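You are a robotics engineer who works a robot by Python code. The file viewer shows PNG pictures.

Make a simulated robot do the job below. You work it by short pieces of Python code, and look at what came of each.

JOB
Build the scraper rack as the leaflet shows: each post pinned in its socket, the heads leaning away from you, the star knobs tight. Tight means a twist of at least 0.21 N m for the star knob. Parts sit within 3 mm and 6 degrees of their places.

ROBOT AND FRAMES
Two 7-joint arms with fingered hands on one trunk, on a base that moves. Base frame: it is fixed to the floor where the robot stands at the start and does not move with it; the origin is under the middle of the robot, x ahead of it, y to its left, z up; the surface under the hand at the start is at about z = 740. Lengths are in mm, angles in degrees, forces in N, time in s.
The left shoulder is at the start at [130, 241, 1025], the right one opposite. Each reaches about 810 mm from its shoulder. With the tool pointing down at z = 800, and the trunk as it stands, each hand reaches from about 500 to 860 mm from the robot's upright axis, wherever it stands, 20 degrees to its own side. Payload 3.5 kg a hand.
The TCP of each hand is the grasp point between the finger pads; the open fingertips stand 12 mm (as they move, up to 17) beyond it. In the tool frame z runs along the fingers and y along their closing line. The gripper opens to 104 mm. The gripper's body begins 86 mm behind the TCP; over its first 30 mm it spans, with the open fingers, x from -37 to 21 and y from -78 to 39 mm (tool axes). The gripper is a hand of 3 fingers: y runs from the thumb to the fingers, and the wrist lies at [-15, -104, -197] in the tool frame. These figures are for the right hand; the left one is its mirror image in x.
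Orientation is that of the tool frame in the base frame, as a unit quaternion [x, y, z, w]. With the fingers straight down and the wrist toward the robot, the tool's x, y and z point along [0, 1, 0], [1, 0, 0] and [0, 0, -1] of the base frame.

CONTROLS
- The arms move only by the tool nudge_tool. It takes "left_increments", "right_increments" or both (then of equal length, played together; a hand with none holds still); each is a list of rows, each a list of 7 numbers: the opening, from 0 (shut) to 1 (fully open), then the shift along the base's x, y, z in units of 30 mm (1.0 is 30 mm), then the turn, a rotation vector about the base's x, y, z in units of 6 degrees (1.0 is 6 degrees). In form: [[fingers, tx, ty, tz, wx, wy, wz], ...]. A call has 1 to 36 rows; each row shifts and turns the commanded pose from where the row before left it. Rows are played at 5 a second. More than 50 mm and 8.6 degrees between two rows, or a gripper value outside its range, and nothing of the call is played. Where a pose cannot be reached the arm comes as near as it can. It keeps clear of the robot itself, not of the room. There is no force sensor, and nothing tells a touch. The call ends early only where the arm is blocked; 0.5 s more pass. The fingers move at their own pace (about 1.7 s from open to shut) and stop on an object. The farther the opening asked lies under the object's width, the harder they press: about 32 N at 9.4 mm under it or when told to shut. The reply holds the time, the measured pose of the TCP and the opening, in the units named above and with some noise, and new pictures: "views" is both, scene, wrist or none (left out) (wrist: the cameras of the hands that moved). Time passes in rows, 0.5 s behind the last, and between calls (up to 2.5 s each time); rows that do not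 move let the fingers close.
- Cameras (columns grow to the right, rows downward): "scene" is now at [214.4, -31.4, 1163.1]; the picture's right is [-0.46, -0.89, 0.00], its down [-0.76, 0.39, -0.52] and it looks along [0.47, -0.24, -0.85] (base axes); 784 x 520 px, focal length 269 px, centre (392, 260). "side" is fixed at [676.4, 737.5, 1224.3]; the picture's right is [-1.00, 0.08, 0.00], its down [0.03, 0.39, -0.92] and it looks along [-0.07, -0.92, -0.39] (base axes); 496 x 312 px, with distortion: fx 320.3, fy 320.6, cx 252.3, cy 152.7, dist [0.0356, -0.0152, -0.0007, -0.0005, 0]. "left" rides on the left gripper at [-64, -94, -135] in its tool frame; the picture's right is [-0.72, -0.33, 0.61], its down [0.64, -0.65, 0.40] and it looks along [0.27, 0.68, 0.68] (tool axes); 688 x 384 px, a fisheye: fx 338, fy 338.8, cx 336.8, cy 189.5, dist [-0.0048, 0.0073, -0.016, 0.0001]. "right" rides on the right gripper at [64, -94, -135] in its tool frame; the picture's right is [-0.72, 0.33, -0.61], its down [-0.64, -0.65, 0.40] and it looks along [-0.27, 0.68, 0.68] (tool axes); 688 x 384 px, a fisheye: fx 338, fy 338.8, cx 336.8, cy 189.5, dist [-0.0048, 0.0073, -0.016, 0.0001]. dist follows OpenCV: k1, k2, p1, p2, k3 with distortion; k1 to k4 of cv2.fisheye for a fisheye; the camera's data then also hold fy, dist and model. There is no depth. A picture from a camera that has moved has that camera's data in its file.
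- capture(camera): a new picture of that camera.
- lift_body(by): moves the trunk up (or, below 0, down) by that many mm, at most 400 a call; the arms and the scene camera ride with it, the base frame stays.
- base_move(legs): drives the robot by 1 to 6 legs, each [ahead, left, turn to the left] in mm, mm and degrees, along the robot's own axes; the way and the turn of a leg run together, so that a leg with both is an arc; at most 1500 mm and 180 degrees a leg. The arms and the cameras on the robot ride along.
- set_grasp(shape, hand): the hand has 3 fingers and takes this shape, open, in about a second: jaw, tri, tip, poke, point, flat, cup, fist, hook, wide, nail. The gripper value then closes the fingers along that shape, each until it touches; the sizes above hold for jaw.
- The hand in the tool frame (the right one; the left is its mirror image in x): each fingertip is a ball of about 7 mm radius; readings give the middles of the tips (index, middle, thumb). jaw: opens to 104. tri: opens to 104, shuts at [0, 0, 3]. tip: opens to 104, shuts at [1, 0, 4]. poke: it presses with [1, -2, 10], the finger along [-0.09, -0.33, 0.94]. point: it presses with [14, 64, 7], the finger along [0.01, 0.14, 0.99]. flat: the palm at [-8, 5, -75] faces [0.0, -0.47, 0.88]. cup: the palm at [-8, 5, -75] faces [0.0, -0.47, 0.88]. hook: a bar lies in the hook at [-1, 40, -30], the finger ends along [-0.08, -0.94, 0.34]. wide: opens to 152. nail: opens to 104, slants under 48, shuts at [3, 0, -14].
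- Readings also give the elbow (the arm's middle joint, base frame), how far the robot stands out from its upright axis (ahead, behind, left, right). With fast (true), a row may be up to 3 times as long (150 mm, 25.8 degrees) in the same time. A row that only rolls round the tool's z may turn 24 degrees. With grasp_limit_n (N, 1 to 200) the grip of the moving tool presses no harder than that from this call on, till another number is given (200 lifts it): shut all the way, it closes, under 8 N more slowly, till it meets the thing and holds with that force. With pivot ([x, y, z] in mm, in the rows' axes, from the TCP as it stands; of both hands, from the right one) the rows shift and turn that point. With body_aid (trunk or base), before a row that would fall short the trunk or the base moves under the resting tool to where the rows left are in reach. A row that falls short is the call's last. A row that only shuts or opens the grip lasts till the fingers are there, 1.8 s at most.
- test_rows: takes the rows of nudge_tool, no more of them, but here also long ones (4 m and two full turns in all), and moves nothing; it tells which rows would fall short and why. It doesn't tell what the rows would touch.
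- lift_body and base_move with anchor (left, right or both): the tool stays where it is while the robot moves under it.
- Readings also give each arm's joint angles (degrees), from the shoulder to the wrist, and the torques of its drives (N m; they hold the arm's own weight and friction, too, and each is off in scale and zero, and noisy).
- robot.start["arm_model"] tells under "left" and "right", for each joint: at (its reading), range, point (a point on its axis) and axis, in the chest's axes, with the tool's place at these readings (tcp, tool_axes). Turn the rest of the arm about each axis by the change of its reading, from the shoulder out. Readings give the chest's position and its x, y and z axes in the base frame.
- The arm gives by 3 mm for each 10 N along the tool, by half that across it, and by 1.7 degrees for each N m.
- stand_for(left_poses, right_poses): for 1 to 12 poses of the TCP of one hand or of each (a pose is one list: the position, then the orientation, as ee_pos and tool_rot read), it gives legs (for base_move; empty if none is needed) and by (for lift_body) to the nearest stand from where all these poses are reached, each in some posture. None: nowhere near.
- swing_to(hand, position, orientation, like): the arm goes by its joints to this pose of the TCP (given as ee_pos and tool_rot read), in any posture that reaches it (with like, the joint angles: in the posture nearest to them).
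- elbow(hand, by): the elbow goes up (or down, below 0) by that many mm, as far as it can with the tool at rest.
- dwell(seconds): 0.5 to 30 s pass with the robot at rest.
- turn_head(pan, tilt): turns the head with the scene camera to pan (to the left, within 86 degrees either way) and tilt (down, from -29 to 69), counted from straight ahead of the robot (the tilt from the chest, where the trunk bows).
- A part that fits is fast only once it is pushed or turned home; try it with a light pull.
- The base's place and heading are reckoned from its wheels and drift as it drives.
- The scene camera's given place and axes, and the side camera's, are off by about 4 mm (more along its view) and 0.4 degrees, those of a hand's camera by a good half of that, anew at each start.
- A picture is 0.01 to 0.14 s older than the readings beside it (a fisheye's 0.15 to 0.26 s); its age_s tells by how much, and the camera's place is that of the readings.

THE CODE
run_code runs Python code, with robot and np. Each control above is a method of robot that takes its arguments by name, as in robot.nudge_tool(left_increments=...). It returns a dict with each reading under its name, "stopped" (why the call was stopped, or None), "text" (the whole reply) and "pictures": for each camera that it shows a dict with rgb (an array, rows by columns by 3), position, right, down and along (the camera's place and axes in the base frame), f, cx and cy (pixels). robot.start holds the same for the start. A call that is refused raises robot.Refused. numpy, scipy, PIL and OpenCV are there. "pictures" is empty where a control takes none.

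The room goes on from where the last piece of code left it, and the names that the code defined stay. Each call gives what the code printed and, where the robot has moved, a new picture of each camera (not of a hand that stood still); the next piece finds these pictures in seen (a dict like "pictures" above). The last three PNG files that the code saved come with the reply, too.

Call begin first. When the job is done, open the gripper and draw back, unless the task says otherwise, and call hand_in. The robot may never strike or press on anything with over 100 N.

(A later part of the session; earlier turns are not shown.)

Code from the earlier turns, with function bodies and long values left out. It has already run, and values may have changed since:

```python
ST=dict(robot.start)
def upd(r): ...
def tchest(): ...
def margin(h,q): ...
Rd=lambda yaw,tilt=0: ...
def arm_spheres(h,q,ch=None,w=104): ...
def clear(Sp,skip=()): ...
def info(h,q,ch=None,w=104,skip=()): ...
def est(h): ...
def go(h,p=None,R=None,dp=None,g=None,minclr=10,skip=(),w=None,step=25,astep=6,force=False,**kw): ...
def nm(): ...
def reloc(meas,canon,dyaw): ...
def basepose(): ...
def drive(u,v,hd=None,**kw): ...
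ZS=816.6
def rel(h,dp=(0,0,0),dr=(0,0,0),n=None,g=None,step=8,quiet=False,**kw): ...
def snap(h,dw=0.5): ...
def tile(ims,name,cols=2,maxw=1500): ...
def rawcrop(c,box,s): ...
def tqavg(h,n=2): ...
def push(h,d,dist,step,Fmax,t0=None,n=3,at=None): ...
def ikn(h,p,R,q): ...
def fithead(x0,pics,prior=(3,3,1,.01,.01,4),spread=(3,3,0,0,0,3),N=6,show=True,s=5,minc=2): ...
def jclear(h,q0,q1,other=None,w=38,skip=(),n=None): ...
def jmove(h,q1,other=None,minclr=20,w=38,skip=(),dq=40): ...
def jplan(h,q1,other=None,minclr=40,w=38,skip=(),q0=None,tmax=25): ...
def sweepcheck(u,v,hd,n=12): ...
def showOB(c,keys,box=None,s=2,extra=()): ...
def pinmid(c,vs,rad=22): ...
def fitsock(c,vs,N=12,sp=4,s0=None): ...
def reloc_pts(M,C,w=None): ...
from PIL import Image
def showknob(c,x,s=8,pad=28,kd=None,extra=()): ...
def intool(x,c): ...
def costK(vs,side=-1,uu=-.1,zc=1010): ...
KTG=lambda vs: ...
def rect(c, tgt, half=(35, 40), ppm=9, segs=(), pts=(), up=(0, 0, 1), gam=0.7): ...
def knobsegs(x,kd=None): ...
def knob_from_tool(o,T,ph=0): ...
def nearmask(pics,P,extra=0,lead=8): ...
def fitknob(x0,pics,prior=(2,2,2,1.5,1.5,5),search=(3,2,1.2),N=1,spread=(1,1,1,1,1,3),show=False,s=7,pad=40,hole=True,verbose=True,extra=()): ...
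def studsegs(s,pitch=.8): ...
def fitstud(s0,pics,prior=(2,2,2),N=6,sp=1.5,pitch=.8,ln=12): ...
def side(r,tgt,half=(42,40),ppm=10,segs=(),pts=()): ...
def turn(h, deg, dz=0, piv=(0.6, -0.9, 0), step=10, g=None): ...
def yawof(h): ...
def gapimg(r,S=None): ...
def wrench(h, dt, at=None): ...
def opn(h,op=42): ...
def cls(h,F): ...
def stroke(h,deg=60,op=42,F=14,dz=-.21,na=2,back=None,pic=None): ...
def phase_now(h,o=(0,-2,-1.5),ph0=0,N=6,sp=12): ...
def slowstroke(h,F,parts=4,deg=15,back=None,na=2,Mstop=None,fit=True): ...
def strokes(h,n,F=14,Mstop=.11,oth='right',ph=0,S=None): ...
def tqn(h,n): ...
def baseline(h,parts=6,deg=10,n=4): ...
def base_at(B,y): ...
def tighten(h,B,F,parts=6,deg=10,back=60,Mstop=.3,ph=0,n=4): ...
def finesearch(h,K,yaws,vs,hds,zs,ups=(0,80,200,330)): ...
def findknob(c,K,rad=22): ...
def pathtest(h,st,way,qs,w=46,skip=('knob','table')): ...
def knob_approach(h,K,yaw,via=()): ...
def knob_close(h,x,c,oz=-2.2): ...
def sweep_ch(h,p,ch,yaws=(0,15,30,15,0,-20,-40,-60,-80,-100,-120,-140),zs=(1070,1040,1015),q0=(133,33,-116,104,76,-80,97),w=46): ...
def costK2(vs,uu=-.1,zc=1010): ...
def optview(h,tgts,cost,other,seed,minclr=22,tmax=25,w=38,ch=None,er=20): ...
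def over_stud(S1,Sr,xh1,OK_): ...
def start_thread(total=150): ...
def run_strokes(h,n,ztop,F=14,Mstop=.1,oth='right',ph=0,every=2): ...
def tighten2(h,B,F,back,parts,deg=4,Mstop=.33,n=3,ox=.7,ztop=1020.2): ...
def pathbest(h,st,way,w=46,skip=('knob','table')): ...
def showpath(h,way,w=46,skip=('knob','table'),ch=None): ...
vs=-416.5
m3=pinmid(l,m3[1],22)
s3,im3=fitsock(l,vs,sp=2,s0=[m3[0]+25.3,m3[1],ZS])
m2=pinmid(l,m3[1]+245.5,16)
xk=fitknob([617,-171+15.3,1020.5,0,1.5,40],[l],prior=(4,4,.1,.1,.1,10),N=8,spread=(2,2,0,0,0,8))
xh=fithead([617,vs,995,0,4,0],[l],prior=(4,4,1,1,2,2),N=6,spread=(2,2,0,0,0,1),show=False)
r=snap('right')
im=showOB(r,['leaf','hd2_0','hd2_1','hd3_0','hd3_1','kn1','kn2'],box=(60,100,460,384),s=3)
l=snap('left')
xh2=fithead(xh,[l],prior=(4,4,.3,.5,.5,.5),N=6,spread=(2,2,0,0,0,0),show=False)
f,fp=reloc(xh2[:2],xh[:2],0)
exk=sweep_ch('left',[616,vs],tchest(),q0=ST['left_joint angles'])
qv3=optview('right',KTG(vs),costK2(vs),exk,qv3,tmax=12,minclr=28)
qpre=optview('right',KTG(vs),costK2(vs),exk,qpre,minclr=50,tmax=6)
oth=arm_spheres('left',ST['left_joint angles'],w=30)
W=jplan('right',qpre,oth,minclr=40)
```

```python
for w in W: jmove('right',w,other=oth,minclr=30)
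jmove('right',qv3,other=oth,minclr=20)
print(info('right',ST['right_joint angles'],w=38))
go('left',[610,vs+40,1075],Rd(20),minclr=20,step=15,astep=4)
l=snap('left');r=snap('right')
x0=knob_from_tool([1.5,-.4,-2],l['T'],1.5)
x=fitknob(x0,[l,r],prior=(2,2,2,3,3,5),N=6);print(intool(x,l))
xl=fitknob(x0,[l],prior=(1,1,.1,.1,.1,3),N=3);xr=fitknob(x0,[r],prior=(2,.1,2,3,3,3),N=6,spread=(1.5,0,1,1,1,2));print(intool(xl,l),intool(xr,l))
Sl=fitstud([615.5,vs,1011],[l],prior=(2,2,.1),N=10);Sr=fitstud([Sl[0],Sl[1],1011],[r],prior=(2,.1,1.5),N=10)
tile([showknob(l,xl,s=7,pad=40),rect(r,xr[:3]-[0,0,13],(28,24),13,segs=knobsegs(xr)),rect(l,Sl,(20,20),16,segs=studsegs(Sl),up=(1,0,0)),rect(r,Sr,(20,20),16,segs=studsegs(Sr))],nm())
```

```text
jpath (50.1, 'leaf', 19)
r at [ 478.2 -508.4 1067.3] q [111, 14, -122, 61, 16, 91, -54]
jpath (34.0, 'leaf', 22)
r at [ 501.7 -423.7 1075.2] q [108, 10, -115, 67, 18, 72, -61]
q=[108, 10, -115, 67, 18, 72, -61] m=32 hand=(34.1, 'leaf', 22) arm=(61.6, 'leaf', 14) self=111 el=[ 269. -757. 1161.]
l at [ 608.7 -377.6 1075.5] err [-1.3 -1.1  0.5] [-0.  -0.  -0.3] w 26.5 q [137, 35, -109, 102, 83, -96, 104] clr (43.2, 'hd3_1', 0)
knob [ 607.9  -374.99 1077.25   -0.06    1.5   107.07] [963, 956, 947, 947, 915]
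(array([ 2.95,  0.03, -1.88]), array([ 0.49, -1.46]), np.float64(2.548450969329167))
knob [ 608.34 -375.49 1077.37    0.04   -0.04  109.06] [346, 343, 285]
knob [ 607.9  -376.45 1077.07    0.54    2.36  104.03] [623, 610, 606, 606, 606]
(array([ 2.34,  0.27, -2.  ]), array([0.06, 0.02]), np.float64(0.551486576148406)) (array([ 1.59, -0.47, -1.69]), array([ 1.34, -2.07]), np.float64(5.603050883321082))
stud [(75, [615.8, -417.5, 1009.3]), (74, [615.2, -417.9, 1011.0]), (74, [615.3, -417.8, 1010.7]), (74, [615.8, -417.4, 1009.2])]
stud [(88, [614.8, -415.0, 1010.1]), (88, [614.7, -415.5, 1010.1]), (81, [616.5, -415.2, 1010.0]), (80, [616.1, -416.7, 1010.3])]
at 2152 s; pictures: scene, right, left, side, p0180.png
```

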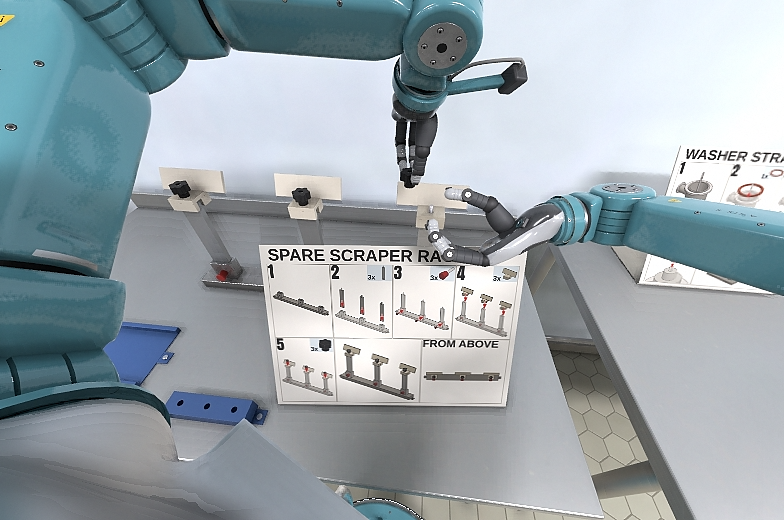

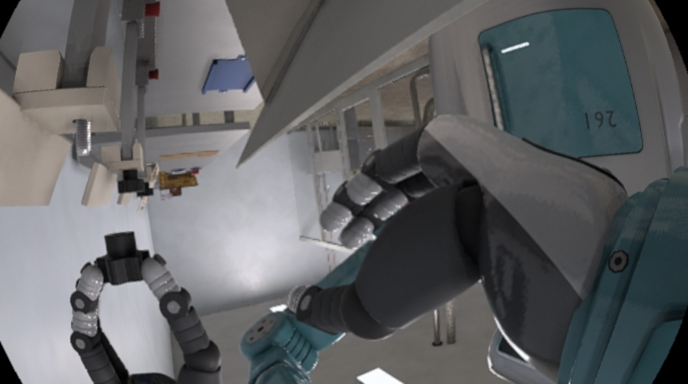

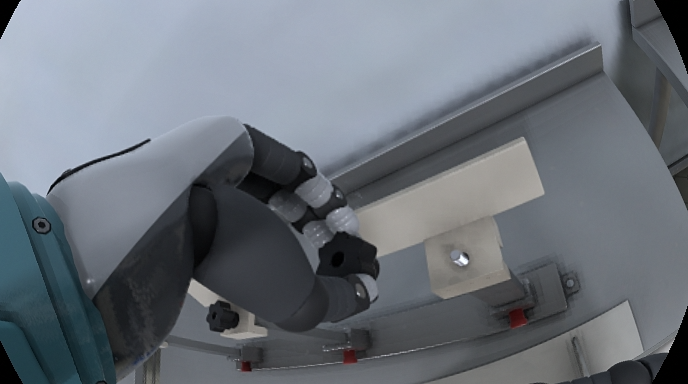

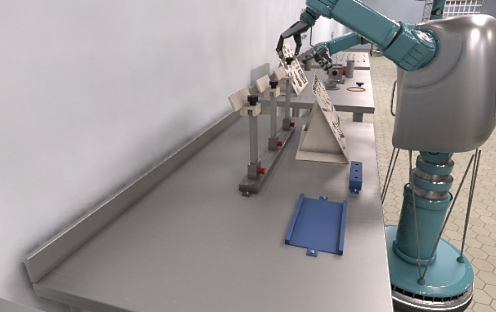

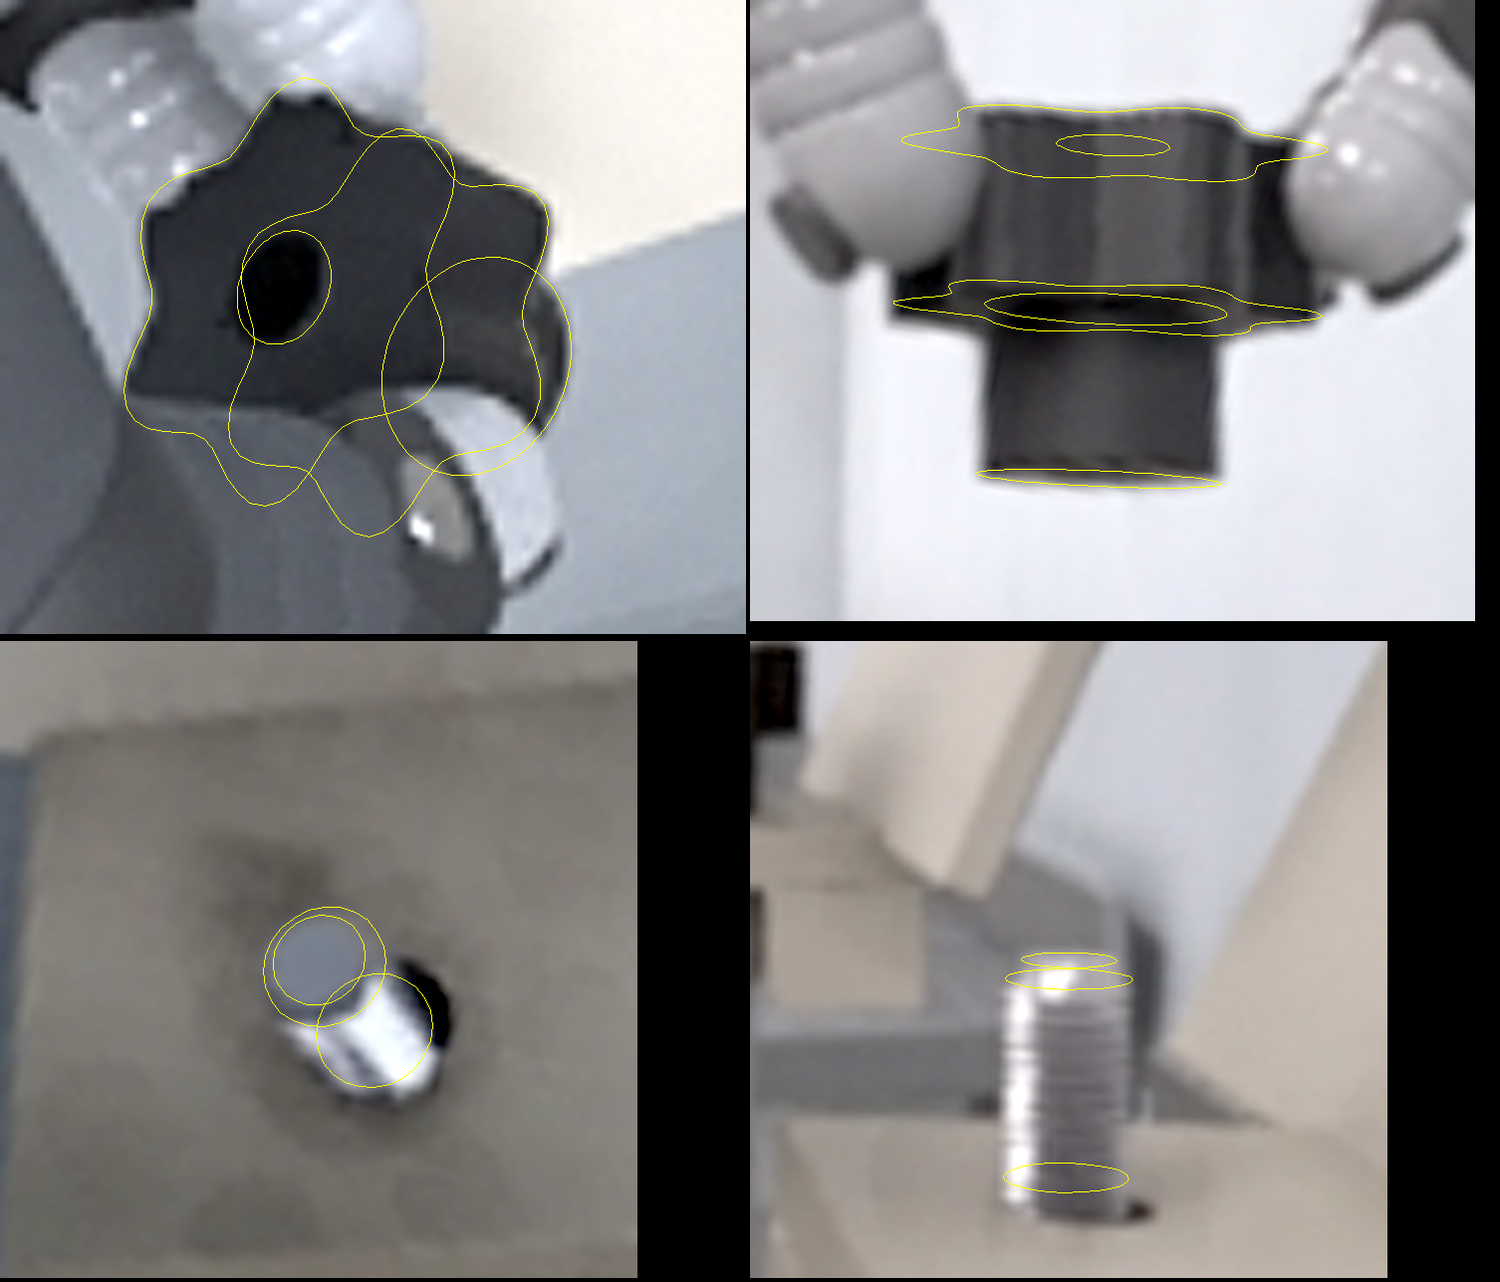

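```python
OK_=intool(xl,l)
xh1=fithead([616,vs-1,996,0,5.5,-.5],[l],prior=(2,2,.5,1,1,1),N=4,spread=(1,1,0,0,0,1),show=False)
S1=np.array([615.5,-417.7,1010.2]);Sr=np.array([614.2,-417.7,1010.2])
rel('left',[7.4,-42.3,-15],[0,-.8,0],step=6,pivot=[0,0,-24]);rel('left',[0,0,1042.5-1077.3+15],step=4)
xl,xr,Sl=over_stud(S1,Sr,xh1,OK_)
```

```text
[1497, 1497, 1497, 1497]
fit [ 616.34 -418.54  995.32    1.13    6.59   -0.23] sd [0.06 0.04 0.1  0.12 0.13 0.08] n 243 med 0.27
l at [ 617.3 -419.4 1060.3] w 25.1 tq [12.55, -0.58, 5.14, -1.74, -0.67, -0.1, 0.12]
l at [ 618.7 -418.2 1040.3] w 25.0 tq [12.58, -0.38, 5.13, -1.6, -0.63, -0.07, 0.08]
knob [ 617.81 -416.31 1042.73    0.17   -0.93  110.34] [371, 338]
knob [ 616.98 -415.82 1042.14    0.21   -0.87  109.07] [569, 562, 561, 561, 344]
[1209, 1207, 1206]
fit [ 616.21 -417.81  995.94    0.48    5.32   -0.77] sd [0.05 0.04 0.08 0.09 0.12 0.07] n 174 med 0.22
left: knob-stud [ 2.44  0.66 31.91]  right: [ 2.78  1.88 31.94]
at 2156 s; pictures: scene, left, side, p0181.png
```

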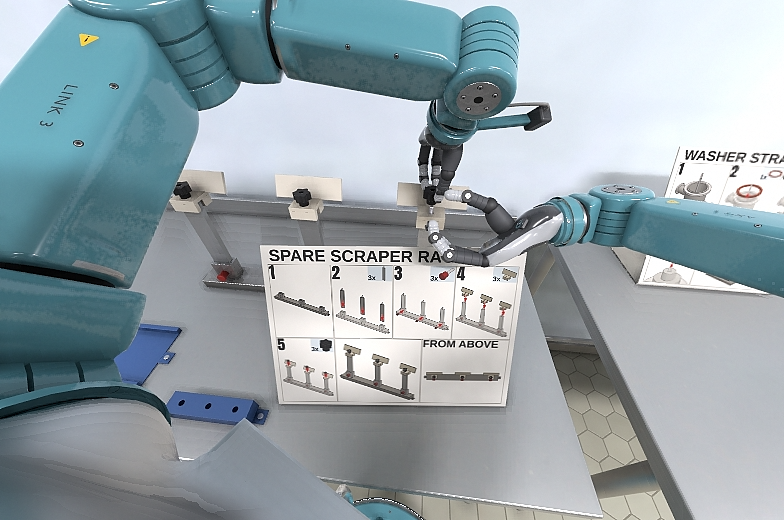

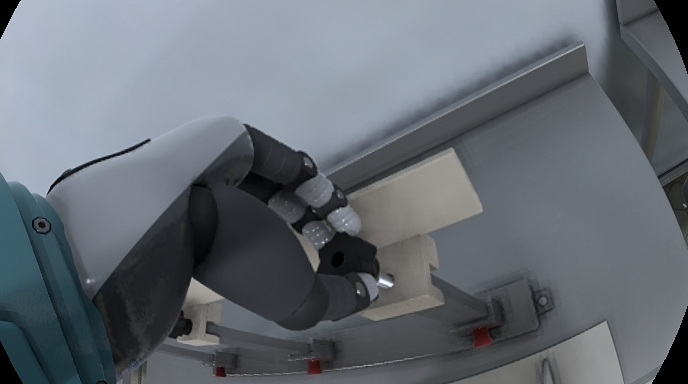

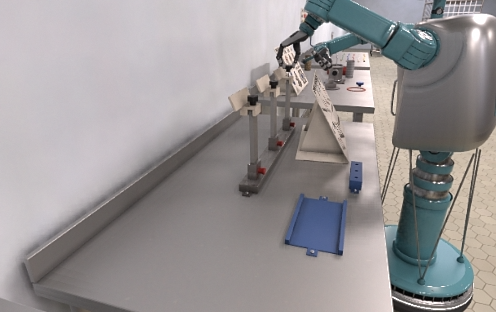

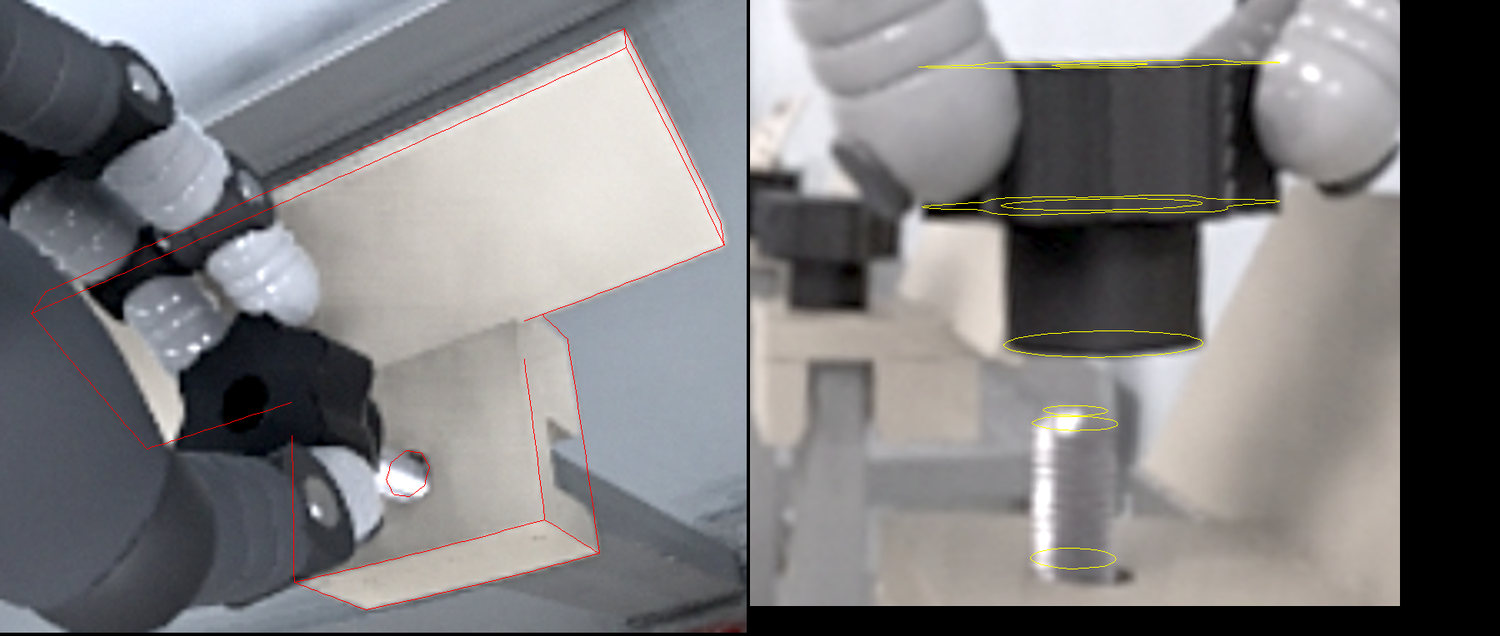

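```python
rel('left',[-2.5,-1,-1],[0,.8,0],n=3,pivot=[0,0,-24])
xl,xr,Sl=over_stud(S1,Sr,xh1,OK_)
```

```text
l at [ 615.2 -419.3 1038.6] w 24.6 tq [13.25, -1.19, 4.93, -1.62, -0.69, -0.2, 0.12]
knob [ 614.8  -417.25 1040.76    0.2    -0.12  109.52] [356, 282]
knob [ 614.17 -417.1  1040.75    0.16   -0.08  109.2 ] [611, 601, 601, 601, 599]
[1205, 1204, 1203]
fit [ 615.93 -417.77  995.47    0.84    5.39   -0.71] sd [0.05 0.04 0.09 0.09 0.12 0.07] n 177 med 0.22
left: knob-stud [-0.3  -0.32 30.41]  right: [-0.03  0.6  30.55]
at 2158 s; pictures: scene, left, side, p0182.png
```

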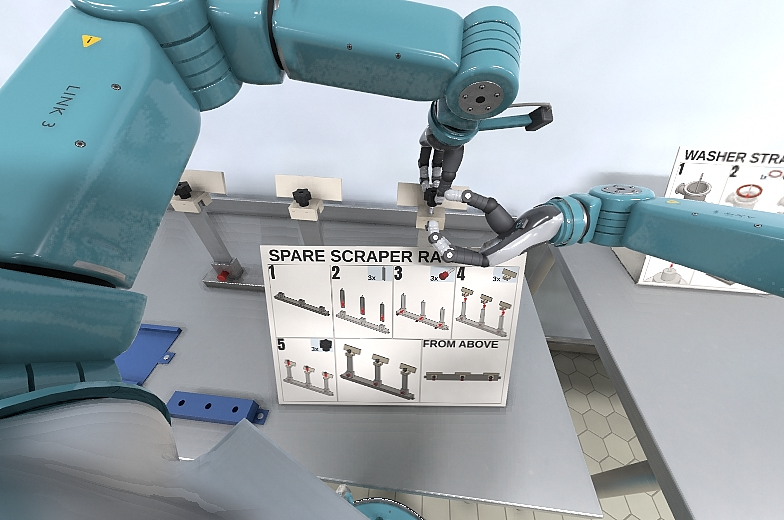

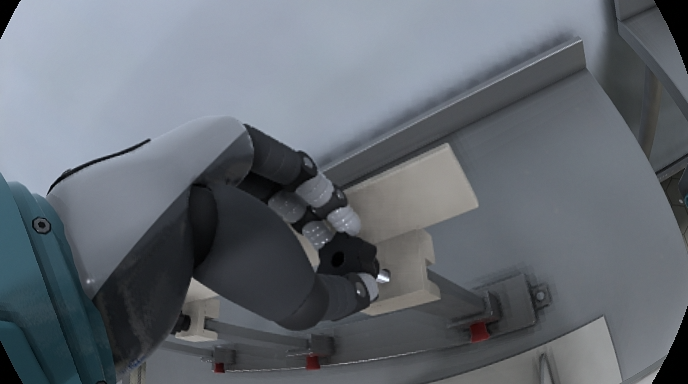

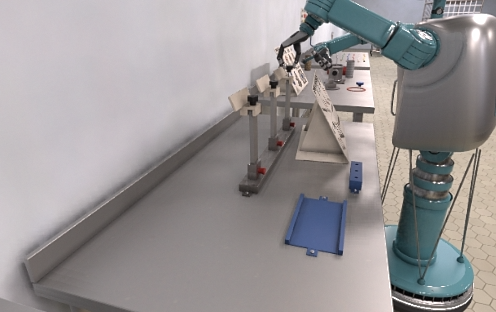

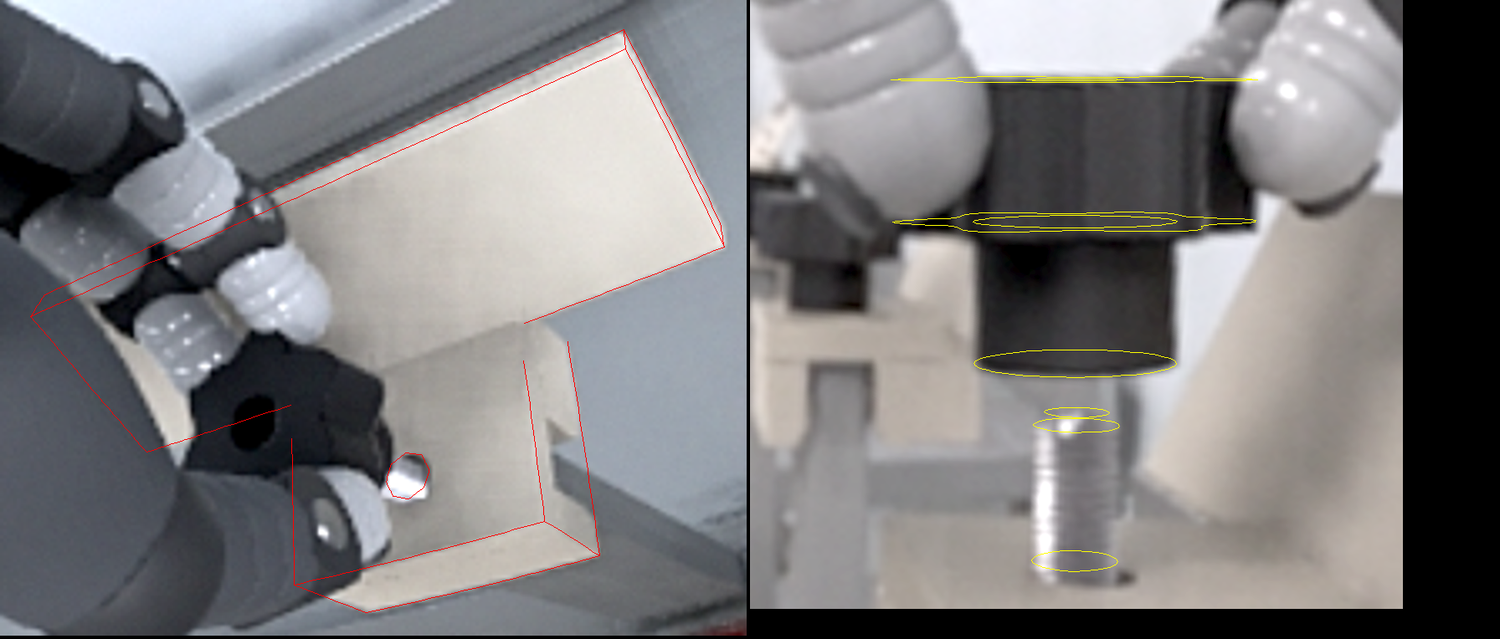

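```python
t0=tqavg('left',3)
s,F=push('left',[0,0,-1],12,1.5,2.5,t0)
if np.linalg.norm(F)<2.5:s,F=push('left',[0,0,-1],10,1,2.5,t0)
l=snap('left');r=snap('right')
xr=fitknob(knob_from_tool(OK_[0],l['T'],OK_[2]),[r],prior=(2,.1,2,.1,1.5,.1),N=5,spread=(1.5,0,1,0,0,0))
xl=fitknob(knob_from_tool(OK_[0],l['T'],OK_[2]),[l],prior=(1,1,.1,.1,.1,3),N=3);print(intool(xl,l))
tile([rawcrop(l,(280,190,440,330),4.6),rect(r,Sr+[0,0,2],(30,28),12,segs=knobsegs(xr))],nm())
```

```text
1.5 [ 615.9 -419.9 1038.3] F [-0.1  0.1 -0.2] w 23.9
3.0 [ 615.4 -420.5 1035.8] F [-0.6  0.6  0.6] w 23.9
4.5 [ 615.3 -420.5 1035.5] F [ 0.2 -0.1 -0.3] w 23.9
6.0 [ 615.8 -419.8 1033.3] F [ 0.9 -0.  -1. ] w 23.9
7.5 [ 615.8 -419.8 1032.5] F [ 0.6 -0.2 -0.7] w 23.9
9.0 [ 615.9 -420.1 1030.9] F [ 1.  -0.2 -0.9] w 23.9
10.5 [ 615.4 -420.  1029.5] F [ 0.4  0.1 -0.6] w 23.9
12.0 [ 615.7 -419.9 1027.1] F [ 0.4 -0.1 -0.3] w 23.9
1.0 [ 615.6 -420.2 1026.1] F [-0.1  0.  -0.2] w 23.9
2.0 [ 615.6 -419.2 1026.5] F [ 0.4  0.1 -0.4] w 23.9
3.0 [ 616.  -419.4 1024.9] F [ 0.3 -0.  -0.6] w 23.9
4.0 [ 615.9 -419.8 1024. ] F [-0.4 -0.  -0.6] w 23.9
5.0 [ 615.4 -419.7 1024. ] F [ 0.2 -0.4 -1.2] w 23.9
6.0 [ 615.1 -419.7 1023.4] F [ 0.5 -0.4 -2.8] w 24.3
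knob [ 613.81 -418.2  1025.32    0.16    1.48  109.26] [583, 583, 583, 576, 561]
knob [ 614.14 -417.87 1025.12    0.22   -0.08  109.69] [364, 344, 343]
(array([ 2.98,  0.02, -2.1 ]), array([ 0.05, -0.01]), np.float64(0.15496366359877456))
at 2172 s; pictures: scene, left, side, p0183.png
```

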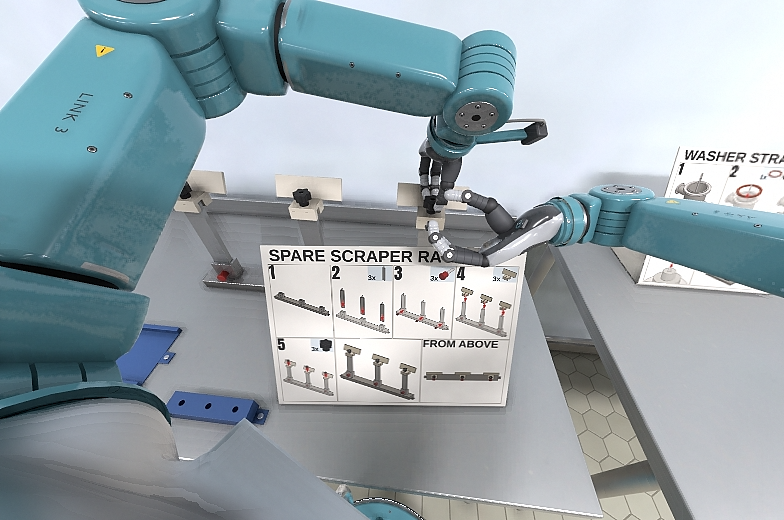

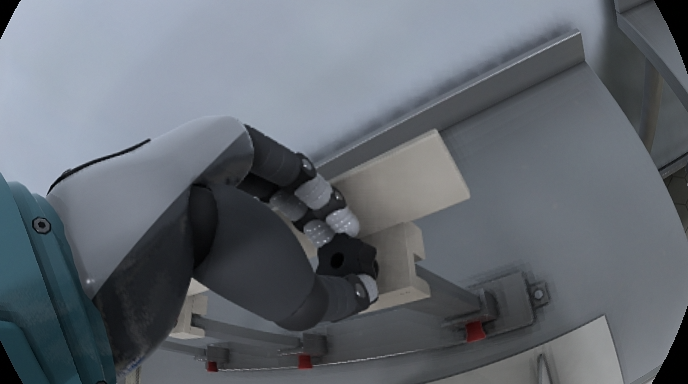

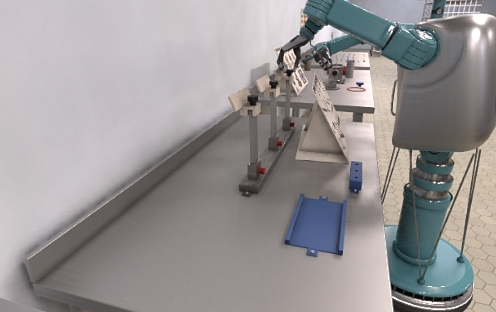

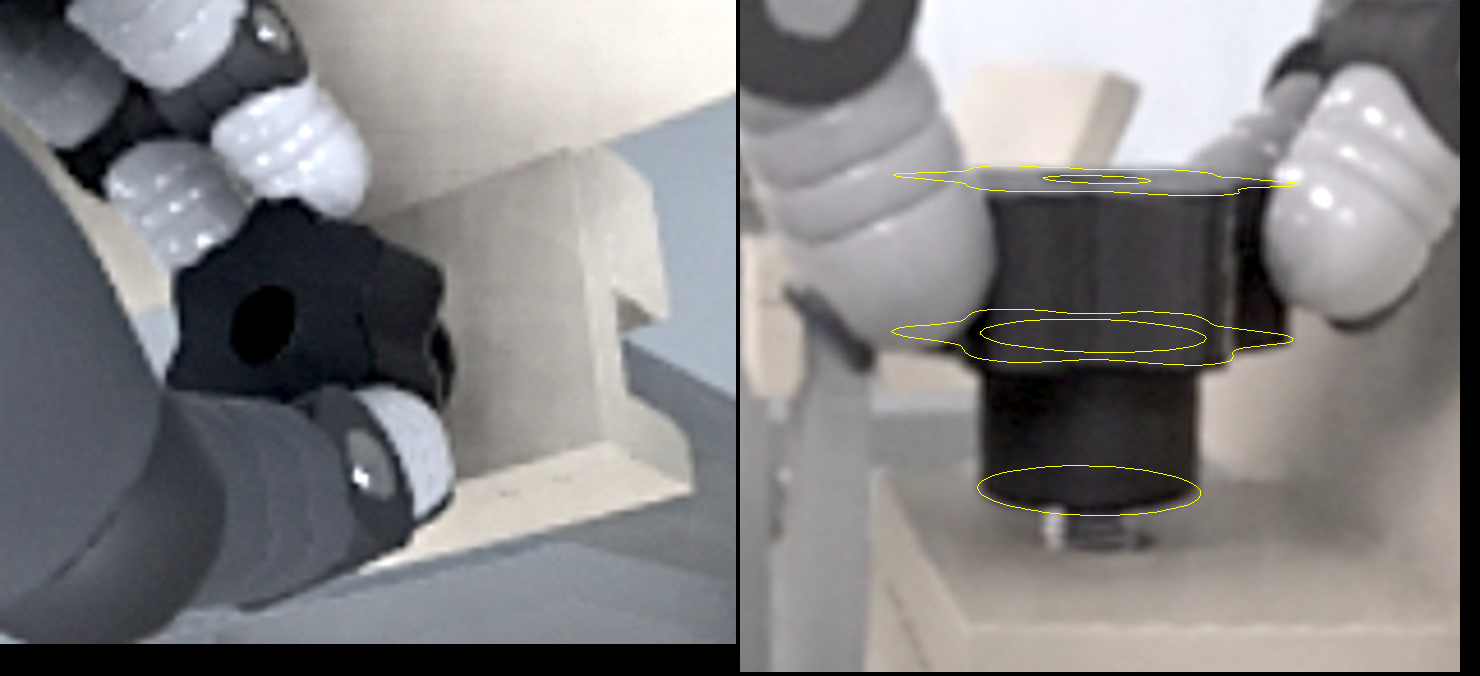

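```python
def start_thread(total=150,piv=(.6,-.9,0)):
    oth=arm_spheres('right',ST['right_joint angles'],w=38);q=np.array(ST['left_joint angles']);p=est('left')[0];y0=yawof('left');mn=1e9;ob=(1e9,)
    for y in np.linspace(y0,y0-total,12):
        q=ikn('left',p,Rd(y),q);A=arm_spheres('left',q,w=46);mn=min(mn,(np.linalg.norm(A[:,None,:3]-oth[None,:,:3],axis=2)-A[:,None,3]-oth[None,:,3]).min());ob=min(ob,clear(A,('hd3','stud3','post3')),key=lambda t:t[0])
    print('end q',q.round(),'margin',margin('left',q),'to right arm',mn,ob);assert margin('left',q)>6 and mn>15 and ob[0]>20
    for k in range(3):
        turn('left',-total/3,-.2,step=5,piv=piv)
        print(round(yawof('left'),1),est('left')[0].round(1),ST['left_gripper_width'],ST['left_fingertips'],np.round(ST['left_joint angles']).tolist())
    ra=snap('right');ta=tqavg('left',2)
    s,F=push('left',[0,0,1],7,1,5.5,ta)
    rb=snap('right');tile([gapimg(ra),gapimg(rb)],nm());return s,F
s,F=start_thread(154.5,piv=(2.2,-.2,0))
```

```text
end q [110.  29. -89.  54. 130. -95. -82.] margin 19.97340040658065 to right arm 33.60494041507984 (62.7, 'leaf', 2)
-31.8 [ 613.2 -420.2 1023.8] 24.0 [[-7.8, 17.6, 2.3], [9.0, 20.1, 4.0], [-0.2, -18.5, 2.6]] [128.0, 45.0, -107.0, 107.0, 77.0, -65.0, 59.0]
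-83.0 [ 611.4 -418.6 1023.2] 23.8 [[-7.8, 17.6, 2.3], [9.0, 20.1, 4.0], [-0.2, -18.5, 2.6]] [115.0, 48.0, -95.0, 90.0, 111.0, -60.0, -20.0]
-134.9 [ 611.6 -416.  1023.3] 24.1 [[-9.3, 17.0, 3.6], [8.2, 19.8, 4.1], [-0.2, -18.5, 2.6]] [108.0, 30.0, -85.0, 55.0, 128.0, -96.0, -81.0]
1.0 [ 612.  -415.7 1023.1] F [0.4 0.2 2.4] w 24.1
2.0 [ 612.3 -416.1 1023.7] F [-0.  -0.3  4.8] w 23.1
3.0 [ 611.7 -417.6 1023.6] F [ 0.1 -0.1  6.3] w 22.9
at 2184 s; pictures: scene, left, side, p0184.png
```

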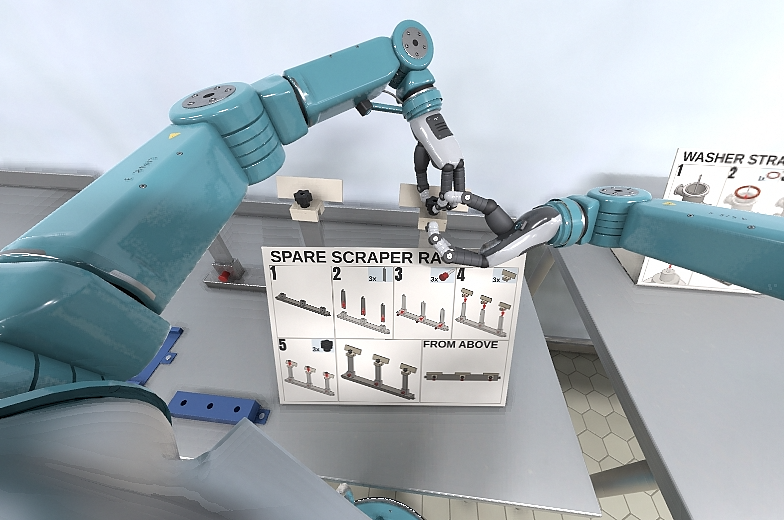

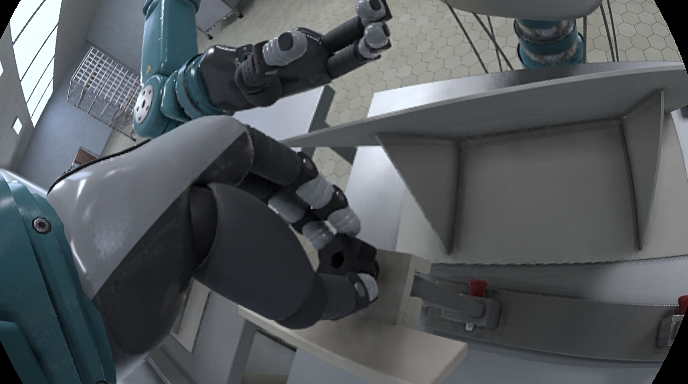

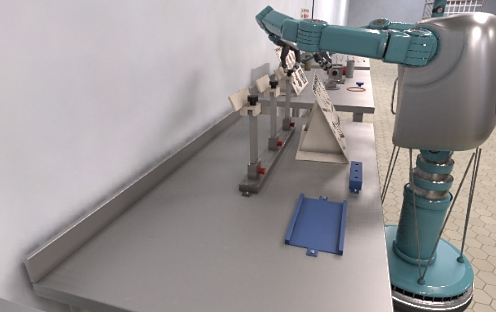

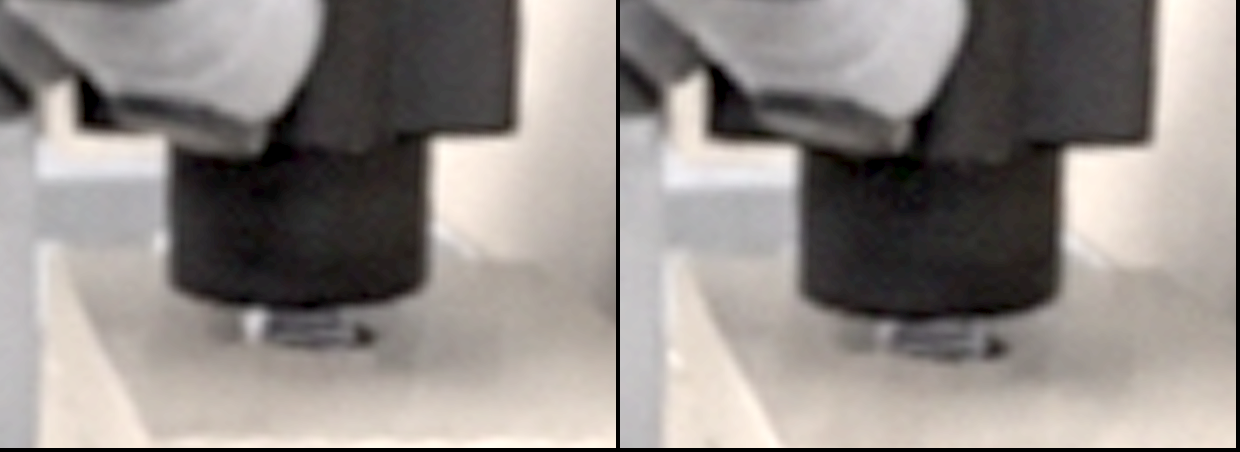

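```python
rel('left',[0,0,-1.5],n=2);opn('left');LOG=[]
p=est('left')[0];it,x,c=phase_now('left',o=(3,-1.5,p[2]-1024.8),N=8);print(it)
d=c['T'][1]@np.r_[it[0][0],it[0][1]+1.8,0]*.8;d[2]=1024.8-2.4-p[2];print(d);rel('left',np.clip(d,-4,4),n=2)
ph,ztop=run_strokes('left',12,1024.8,ph=it[2])
```

```text
l at [ 612.4 -417.1 1024. ] w 22.9 tq [14.61, -1.33, 5.71, -0.07, 0.72, 0.13, 0.03]
(array([ 2.27, -2.68, -0.21]), array([-0.08,  0.01]), np.float64(3.9767195629718515))
[ 1.79 -0.78 -1.96]
l at [ 613.8 -416.4 1021.7] w 40.5 tq [14.31, -1.02, 4.51, 0.15, 0.57, 0.01, 0.0]
1 2198 w 21.4 [ 614.  -418.1 1021.2] -134.6 F [ 0.4 -0.4  0.4] M -0.038 dq7 -0.047 [[-9.0, 13.7], [9.8, 18.5], [-0.5, -20.1]] [108, 30, -86, 55, 128, -95, -81]
     deg 60 o [ 2.3 -3.5 -3. ] phase -3.1 ztop 1024.6 corr [ 1.4 -0.2  0.7]
2 2209 w 23.3 [ 615.8 -416.9 1021.5] -134.5 F [1.1 0.1 0.3] M -0.005 dq7 -0.037 [[-8.8, 13.7], [8.0, 18.6], [-0.2, -22.0]] [108, 30, -85, 54, 127, -96, -81]
     deg 60 o [ 0.8 -4.2 -3.5] phase -1.6 ztop 1024.4 corr [1.1 0.6 0.3]
3 2220 w 21.8 [ 616.3 -418.5 1023. ] -134.5 F [ 2.4 -0.  -2. ] M 0.003 dq7 -0.093 [[-9.2, 15.7], [8.7, 18.2], [0.4, -21.6]] [107, 29, -85, 53, 127, -96, -82]
     deg 60 o [-0.3 -2.9 -3.1] phase -1.3 ztop 1024.2 corr [ 0.3  0.5 -0. ]
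4 2230 w 23.0 [ 615.7 -417.5 1021.2] -134.7 F [1.4 0.5 1. ] M -0.013 dq7 -0.033 [[-9.1, 14.7], [8.2, 16.8], [0.1, -23.4]] [108, 30, -84, 54, 126, -96, -81]
     deg 60 o [ 0.3 -3.3 -3.2] phase -1.7 ztop 1024.0 corr [0.6 0.4 0.2]
5 2241 w 23.0 [ 616.8 -417.2 1022.4] -134.7 F [0.8 0.  0.3] M -0.057 dq7 -0.063 [[-9.0, 16.4], [9.2, 16.8], [0.5, -22.4]] [108, 30, -85, 54, 128, -96, -81]
     deg 60 o [ 0.1 -2.8 -2.4] phase -2.5 ztop 1023.8 corr [ 0.4  0.3 -0.7]
6 2252 w 23.3 [ 617.5 -417.3 1020.8] -134.6 F [0.4 0.3 0.3] M 0.002 dq7 -0.007 [[-8.6, 19.4], [9.3, 17.7], [0.7, -19.9]] [108, 30, -85, 54, 128, -96, -81]
     deg 60 o [-1.5 -1.1 -2.9] phase -5.7 ztop 1023.6 corr [-0.8  0.3 -0. ]
7 2264 w 21.9 [ 617.1 -416.5 1021.4] -134.3 F [0.1 0.  2.2] M 0.037 dq7 0.05 [[-8.9, 19.0], [9.2, 18.6], [0.1, -19.3]] [108, 30, -83, 54, 126, -97, -80]
     deg 60 o [-1.4 -0.7 -1.8] phase -7.4 ztop 1023.3 corr [-0.9  0.1 -0.6]
8 2276 w 22.5 [ 615.6 -416.  1021.1] -134.5 F [-0.1  0.2 -0.1] M -0.025 dq7 -0.017 [[-9.2, 18.2], [10.4, 16.9], [0.1, -21.5]] [108, 30, -86, 54, 128, -96, -81]
     deg 60 o [ 0.  -0.8 -2.7] phase -8.5 ztop 1023.1 corr [-0.3 -0.4 -0.2]
9 2286 w 21.4 [ 616.6 -417.  1021.3] -134.3 F [ 0.6 -0.   0. ] M -0.013 dq7 -0.03 [[-9.4, 17.0], [8.9, 18.0], [0.1, -21.2]] [107, 30, -84, 54, 127, -96, -81]
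     deg 60 o [ 0.  -1.  -1.8] phase -12.1 ztop 1022.9 corr [-0.3 -0.3 -0.4]
10 2297 w 20.1 [ 616.6 -416.8 1019.7] -134.3 F [ 0.2 -0.2  2.4] M -0.03 dq7 -0.013 [[-9.3, 16.6], [9.6, 18.2], [1.2, -21.3]] [106, 30, -83, 54, 126, -96, -81]
     deg 60 o [-0.1 -0.8 -1.1] phase -13.7 ztop 1022.7 corr [-0.4 -0.3 -1. ]
11 2308 w 20.8 [ 615.1 -417.5 1019.9] -134.4 F [0.4 0.1 0.3] M -0.013 dq7 -0.023 [[-9.1, 15.3], [8.7, 17.3], [0.7, -20.6]] [107, 30, -85, 54, 127, -96, -81]
     deg 60 o [-0.2 -2.7 -3.2] phase -14.7 ztop 1022.5 corr [ 0.3  0.4 -0.2]
12 2319 w 22.0 [ 616.2 -417.3 1019.9] -134.5 F [ 0.1 -0.2  0.2] M 0.037 dq7 0.027 [[-8.2, 16.3], [8.7, 18.1], [-0.9, -21.4]] [110, 30, -88, 54, 130, -95, -82]
     deg 60 o [ 0.2 -2.2 -2.9] phase -14.1 ztop 1022.3 corr [ 0.2  0.1 -0.1]
at 2320 s; pictures: scene, left, side, p0185.png
```

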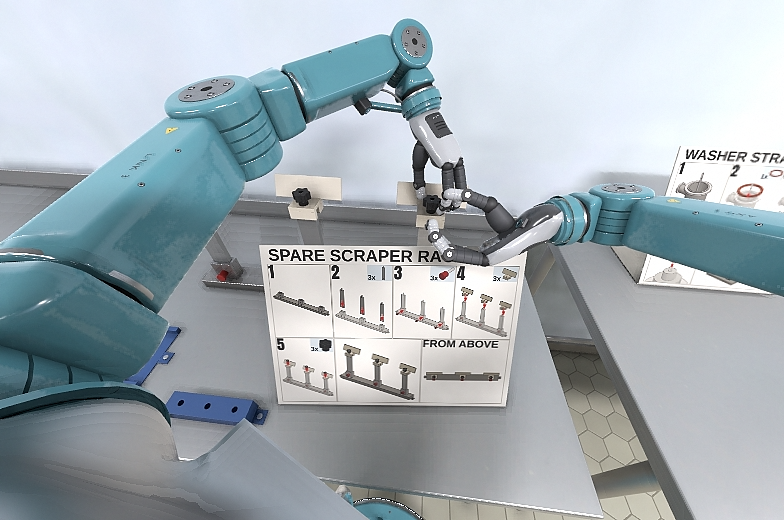

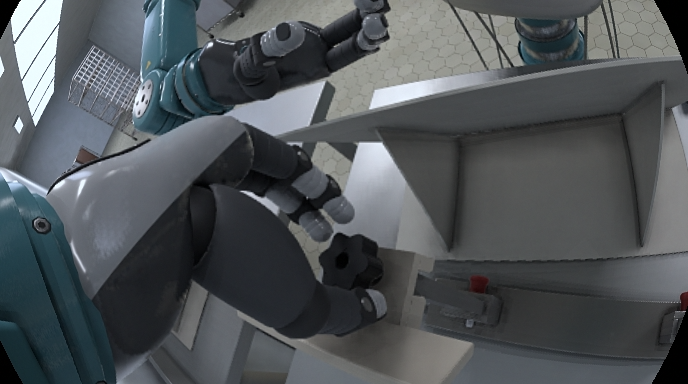

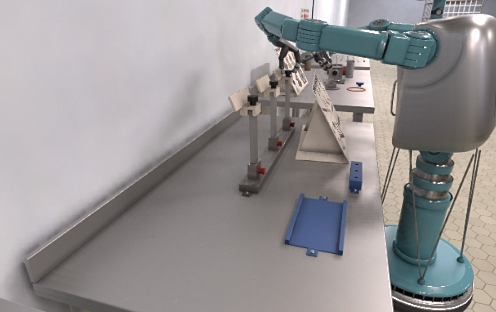

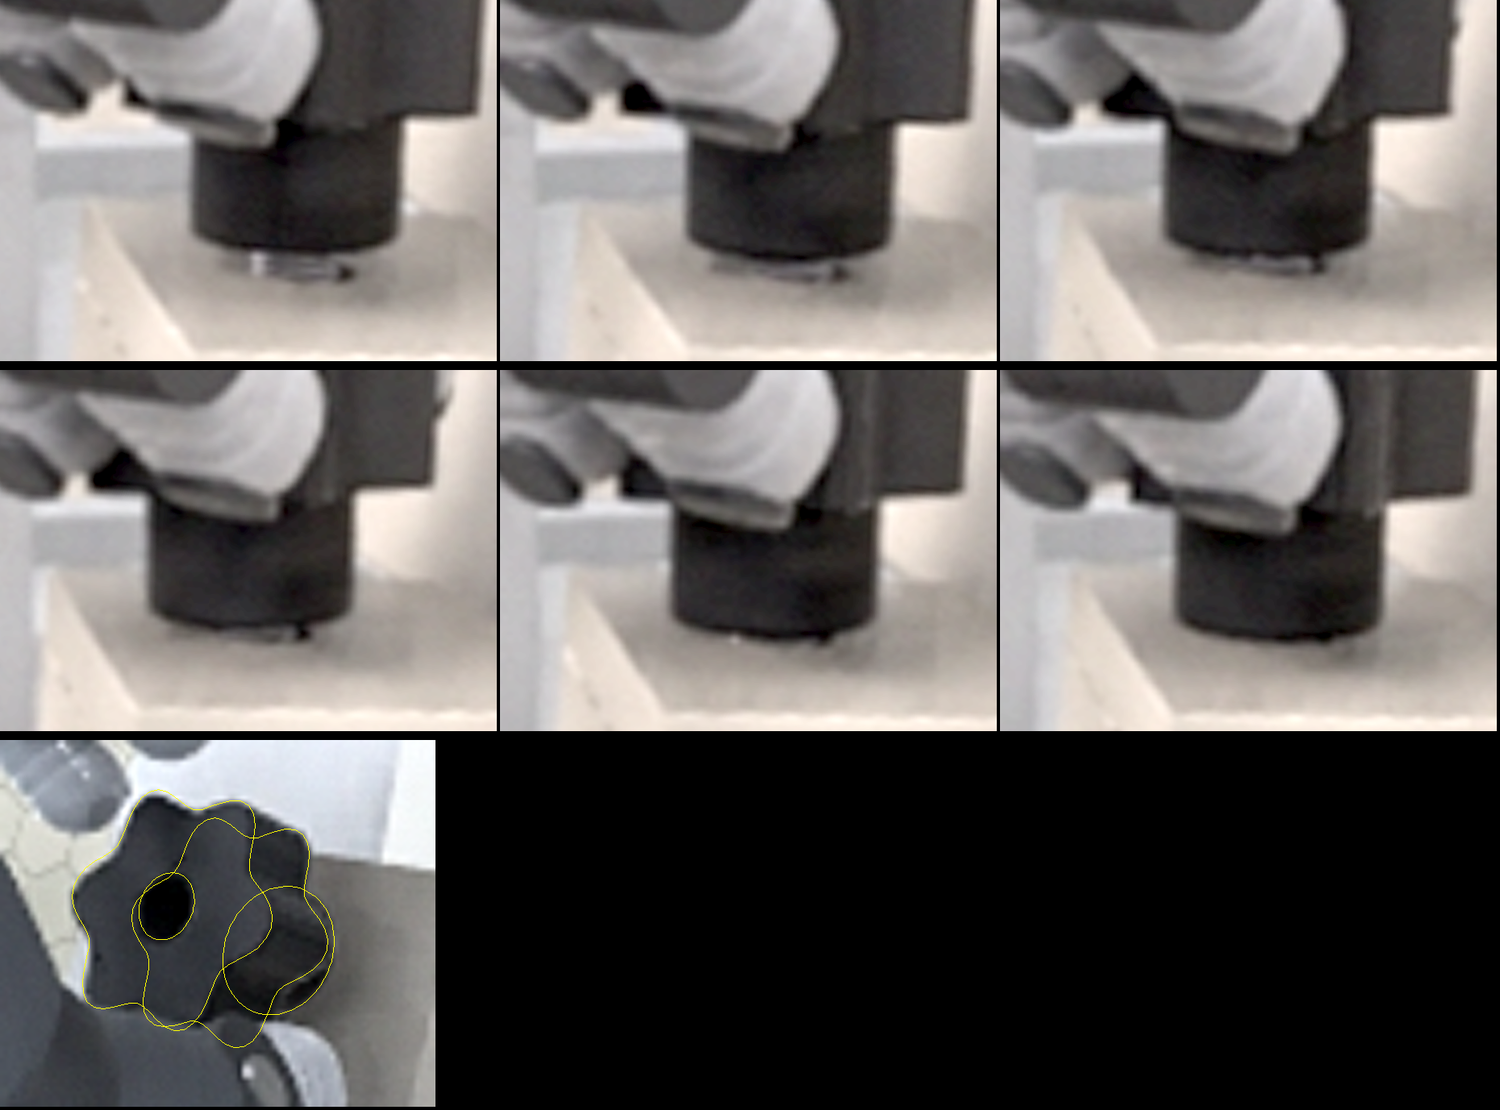

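```python
ph,ztop=run_strokes('left',1,ztop,ph=-16.1,Mstop=.085)
ph,ztop=run_strokes('left',12,ztop,ph=ph,Mstop=.075)
```

```text
13 2327 w 21.1 [ 615.5 -417.9 1021.1] -134.4 F [-0.2 -0.3 -0.2] M -0.023 dq7 -0.013 [[-9.0, 14.5], [9.1, 16.2], [-1.3, -23.2]] [109, 30, -86, 55, 128, -96, -81]
     deg 16 o [ 0.6 -3.  -2.5] phase -1.9 ztop 1022.2 corr [ 0.6  0.2 -1.1]
14 2338 w 21.6 [ 616.9 -417.9 1020.1] -134.7 F [ 0.3 -0.4  0.1] M -0.011 dq7 -0.023 [[-8.2, 16.6], [8.9, 19.7], [-0.5, -19.4]] [108, 30, -86, 54, 128, -96, -82]
     deg 60 o [-0.8 -2.8 -3.1] phase -1.3 ztop 1022.0 corr [ 0.1  0.6 -0.3]
15 2349 w 21.3 [ 616.3 -416.6 1019.2] -134.5 F [-0.  -0.4 -0.5] M -0.008 dq7 -0.02 [[-9.2, 17.0], [9.2, 18.7], [-0.1, -19.7]] [109, 30, -88, 54, 129, -95, -82]
     deg 60 o [ 0.1 -3.4 -3.3] phase -1.5 ztop 1021.8 corr [ 0.6  0.5 -0.1]
16 2360 w 24.0 [ 617.6 -416.  1018.1] -134.7 F [ 0.3 -0.2  2.3] M -0.01 dq7 0.003 [[-8.6, 17.5], [9.3, 18.2], [1.2, -20.9]] [106, 29, -85, 53, 127, -96, -82]
     deg 60 o [-0.3 -1.9 -2.4] phase -4.9 ztop 1021.6 corr [-0.   0.1 -0.5]
17 2372 w 21.7 [ 617.6 -416.8 1019.5] -134.3 F [-0.  -0.2 -0.1] M 0.001 dq7 0.003 [[-8.7, 17.9], [9.3, 18.4], [0.6, -21.1]] [107, 30, -87, 53, 128, -95, -82]
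     deg 60 o [-1.1 -1.3 -3.6] phase -7.7 ztop 1021.4 corr [-0.6  0.2  0.1]
18 2381 w 25.7 [ 617.2 -417.2 1018.4] -134.4 F [0.7 0.6 0.6] M -0.019 dq7 -0.033 [[-9.6, 17.2], [8.1, 17.2], [0.4, -20.9]] [108, 30, -88, 54, 129, -94, -82]
     deg 60 o [-1.5 -0.3 -3.2] phase -10.3 ztop 1021.2 corr [-1.1 -0.  -0.1]
19 2392 w 24.8 [ 615.9 -417.1 1017.7] -134.6 F [ 0.  -0.2 -0.2] M -0.024 dq7 -0.027 [[-8.6, 17.9], [8.3, 18.0], [0.2, -22.4]] [106, 29, -86, 53, 127, -95, -83]
     deg 60 o [-0.7 -1.4 -3.3] phase -11.4 ztop 1021.0 corr [-0.4  0.1  0.6]
20 2403 w 23.5 [ 614.6 -418.4 1019.1] -134.6 F [ 0.2  0.  -0.4] M -0.046 dq7 -0.047 [[-9.0, 15.8], [8.9, 17.5], [0.3, -20.7]] [105, 29, -86, 53, 127, -95, -83]
     deg 60 o [-1.3 -1.9 -3.5] phase -13.2 ztop 1020.8 corr [-0.4  0.5 -0.4]
21 2414 w 23.8 [ 615.9 -417.  1017.3] -134.4 F [0.4 0.3 0.3] M 0.003 dq7 -0.0 [[-9.8, 17.7], [9.7, 18.6], [0.5, -20.1]] [107, 30, -87, 54, 128, -94, -83]
     deg 60 o [-1.4 -0.4 -3.3] phase -13.8 ztop 1020.6 corr [-1.  -0.   0.6]
22 2424 w 24.3 [ 614.4 -417.4 1018.5] -134.5 F [-0.1 -0.2 -0.2] M -0.003 dq7 0.0 [[-9.3, 19.0], [8.8, 18.4], [0.5, -20.1]] [106, 30, -85, 54, 127, -94, -82]
     deg 60 o [-1.3 -0.8 -2.9] phase -15.2 ztop 1020.4 corr [-0.8  0.1 -0.3]
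23 2435 w 21.8 [ 614.  -417.2 1018.7] -134.4 F [-0.9 -0.3  0.9] M -0.087 dq7 -0.03 [[-8.6, 17.7], [7.6, 18.7], [-0.5, -19.9]] [107, 30, -88, 54, 129, -94, -82]
     deg 60 o [-1.  -1.2 -1.9] phase -18.7 ztop 1020.2 corr [-0.6  0.1 -0.7]
at 2437 s; pictures: scene, side, p0186.png, p0187.png
```

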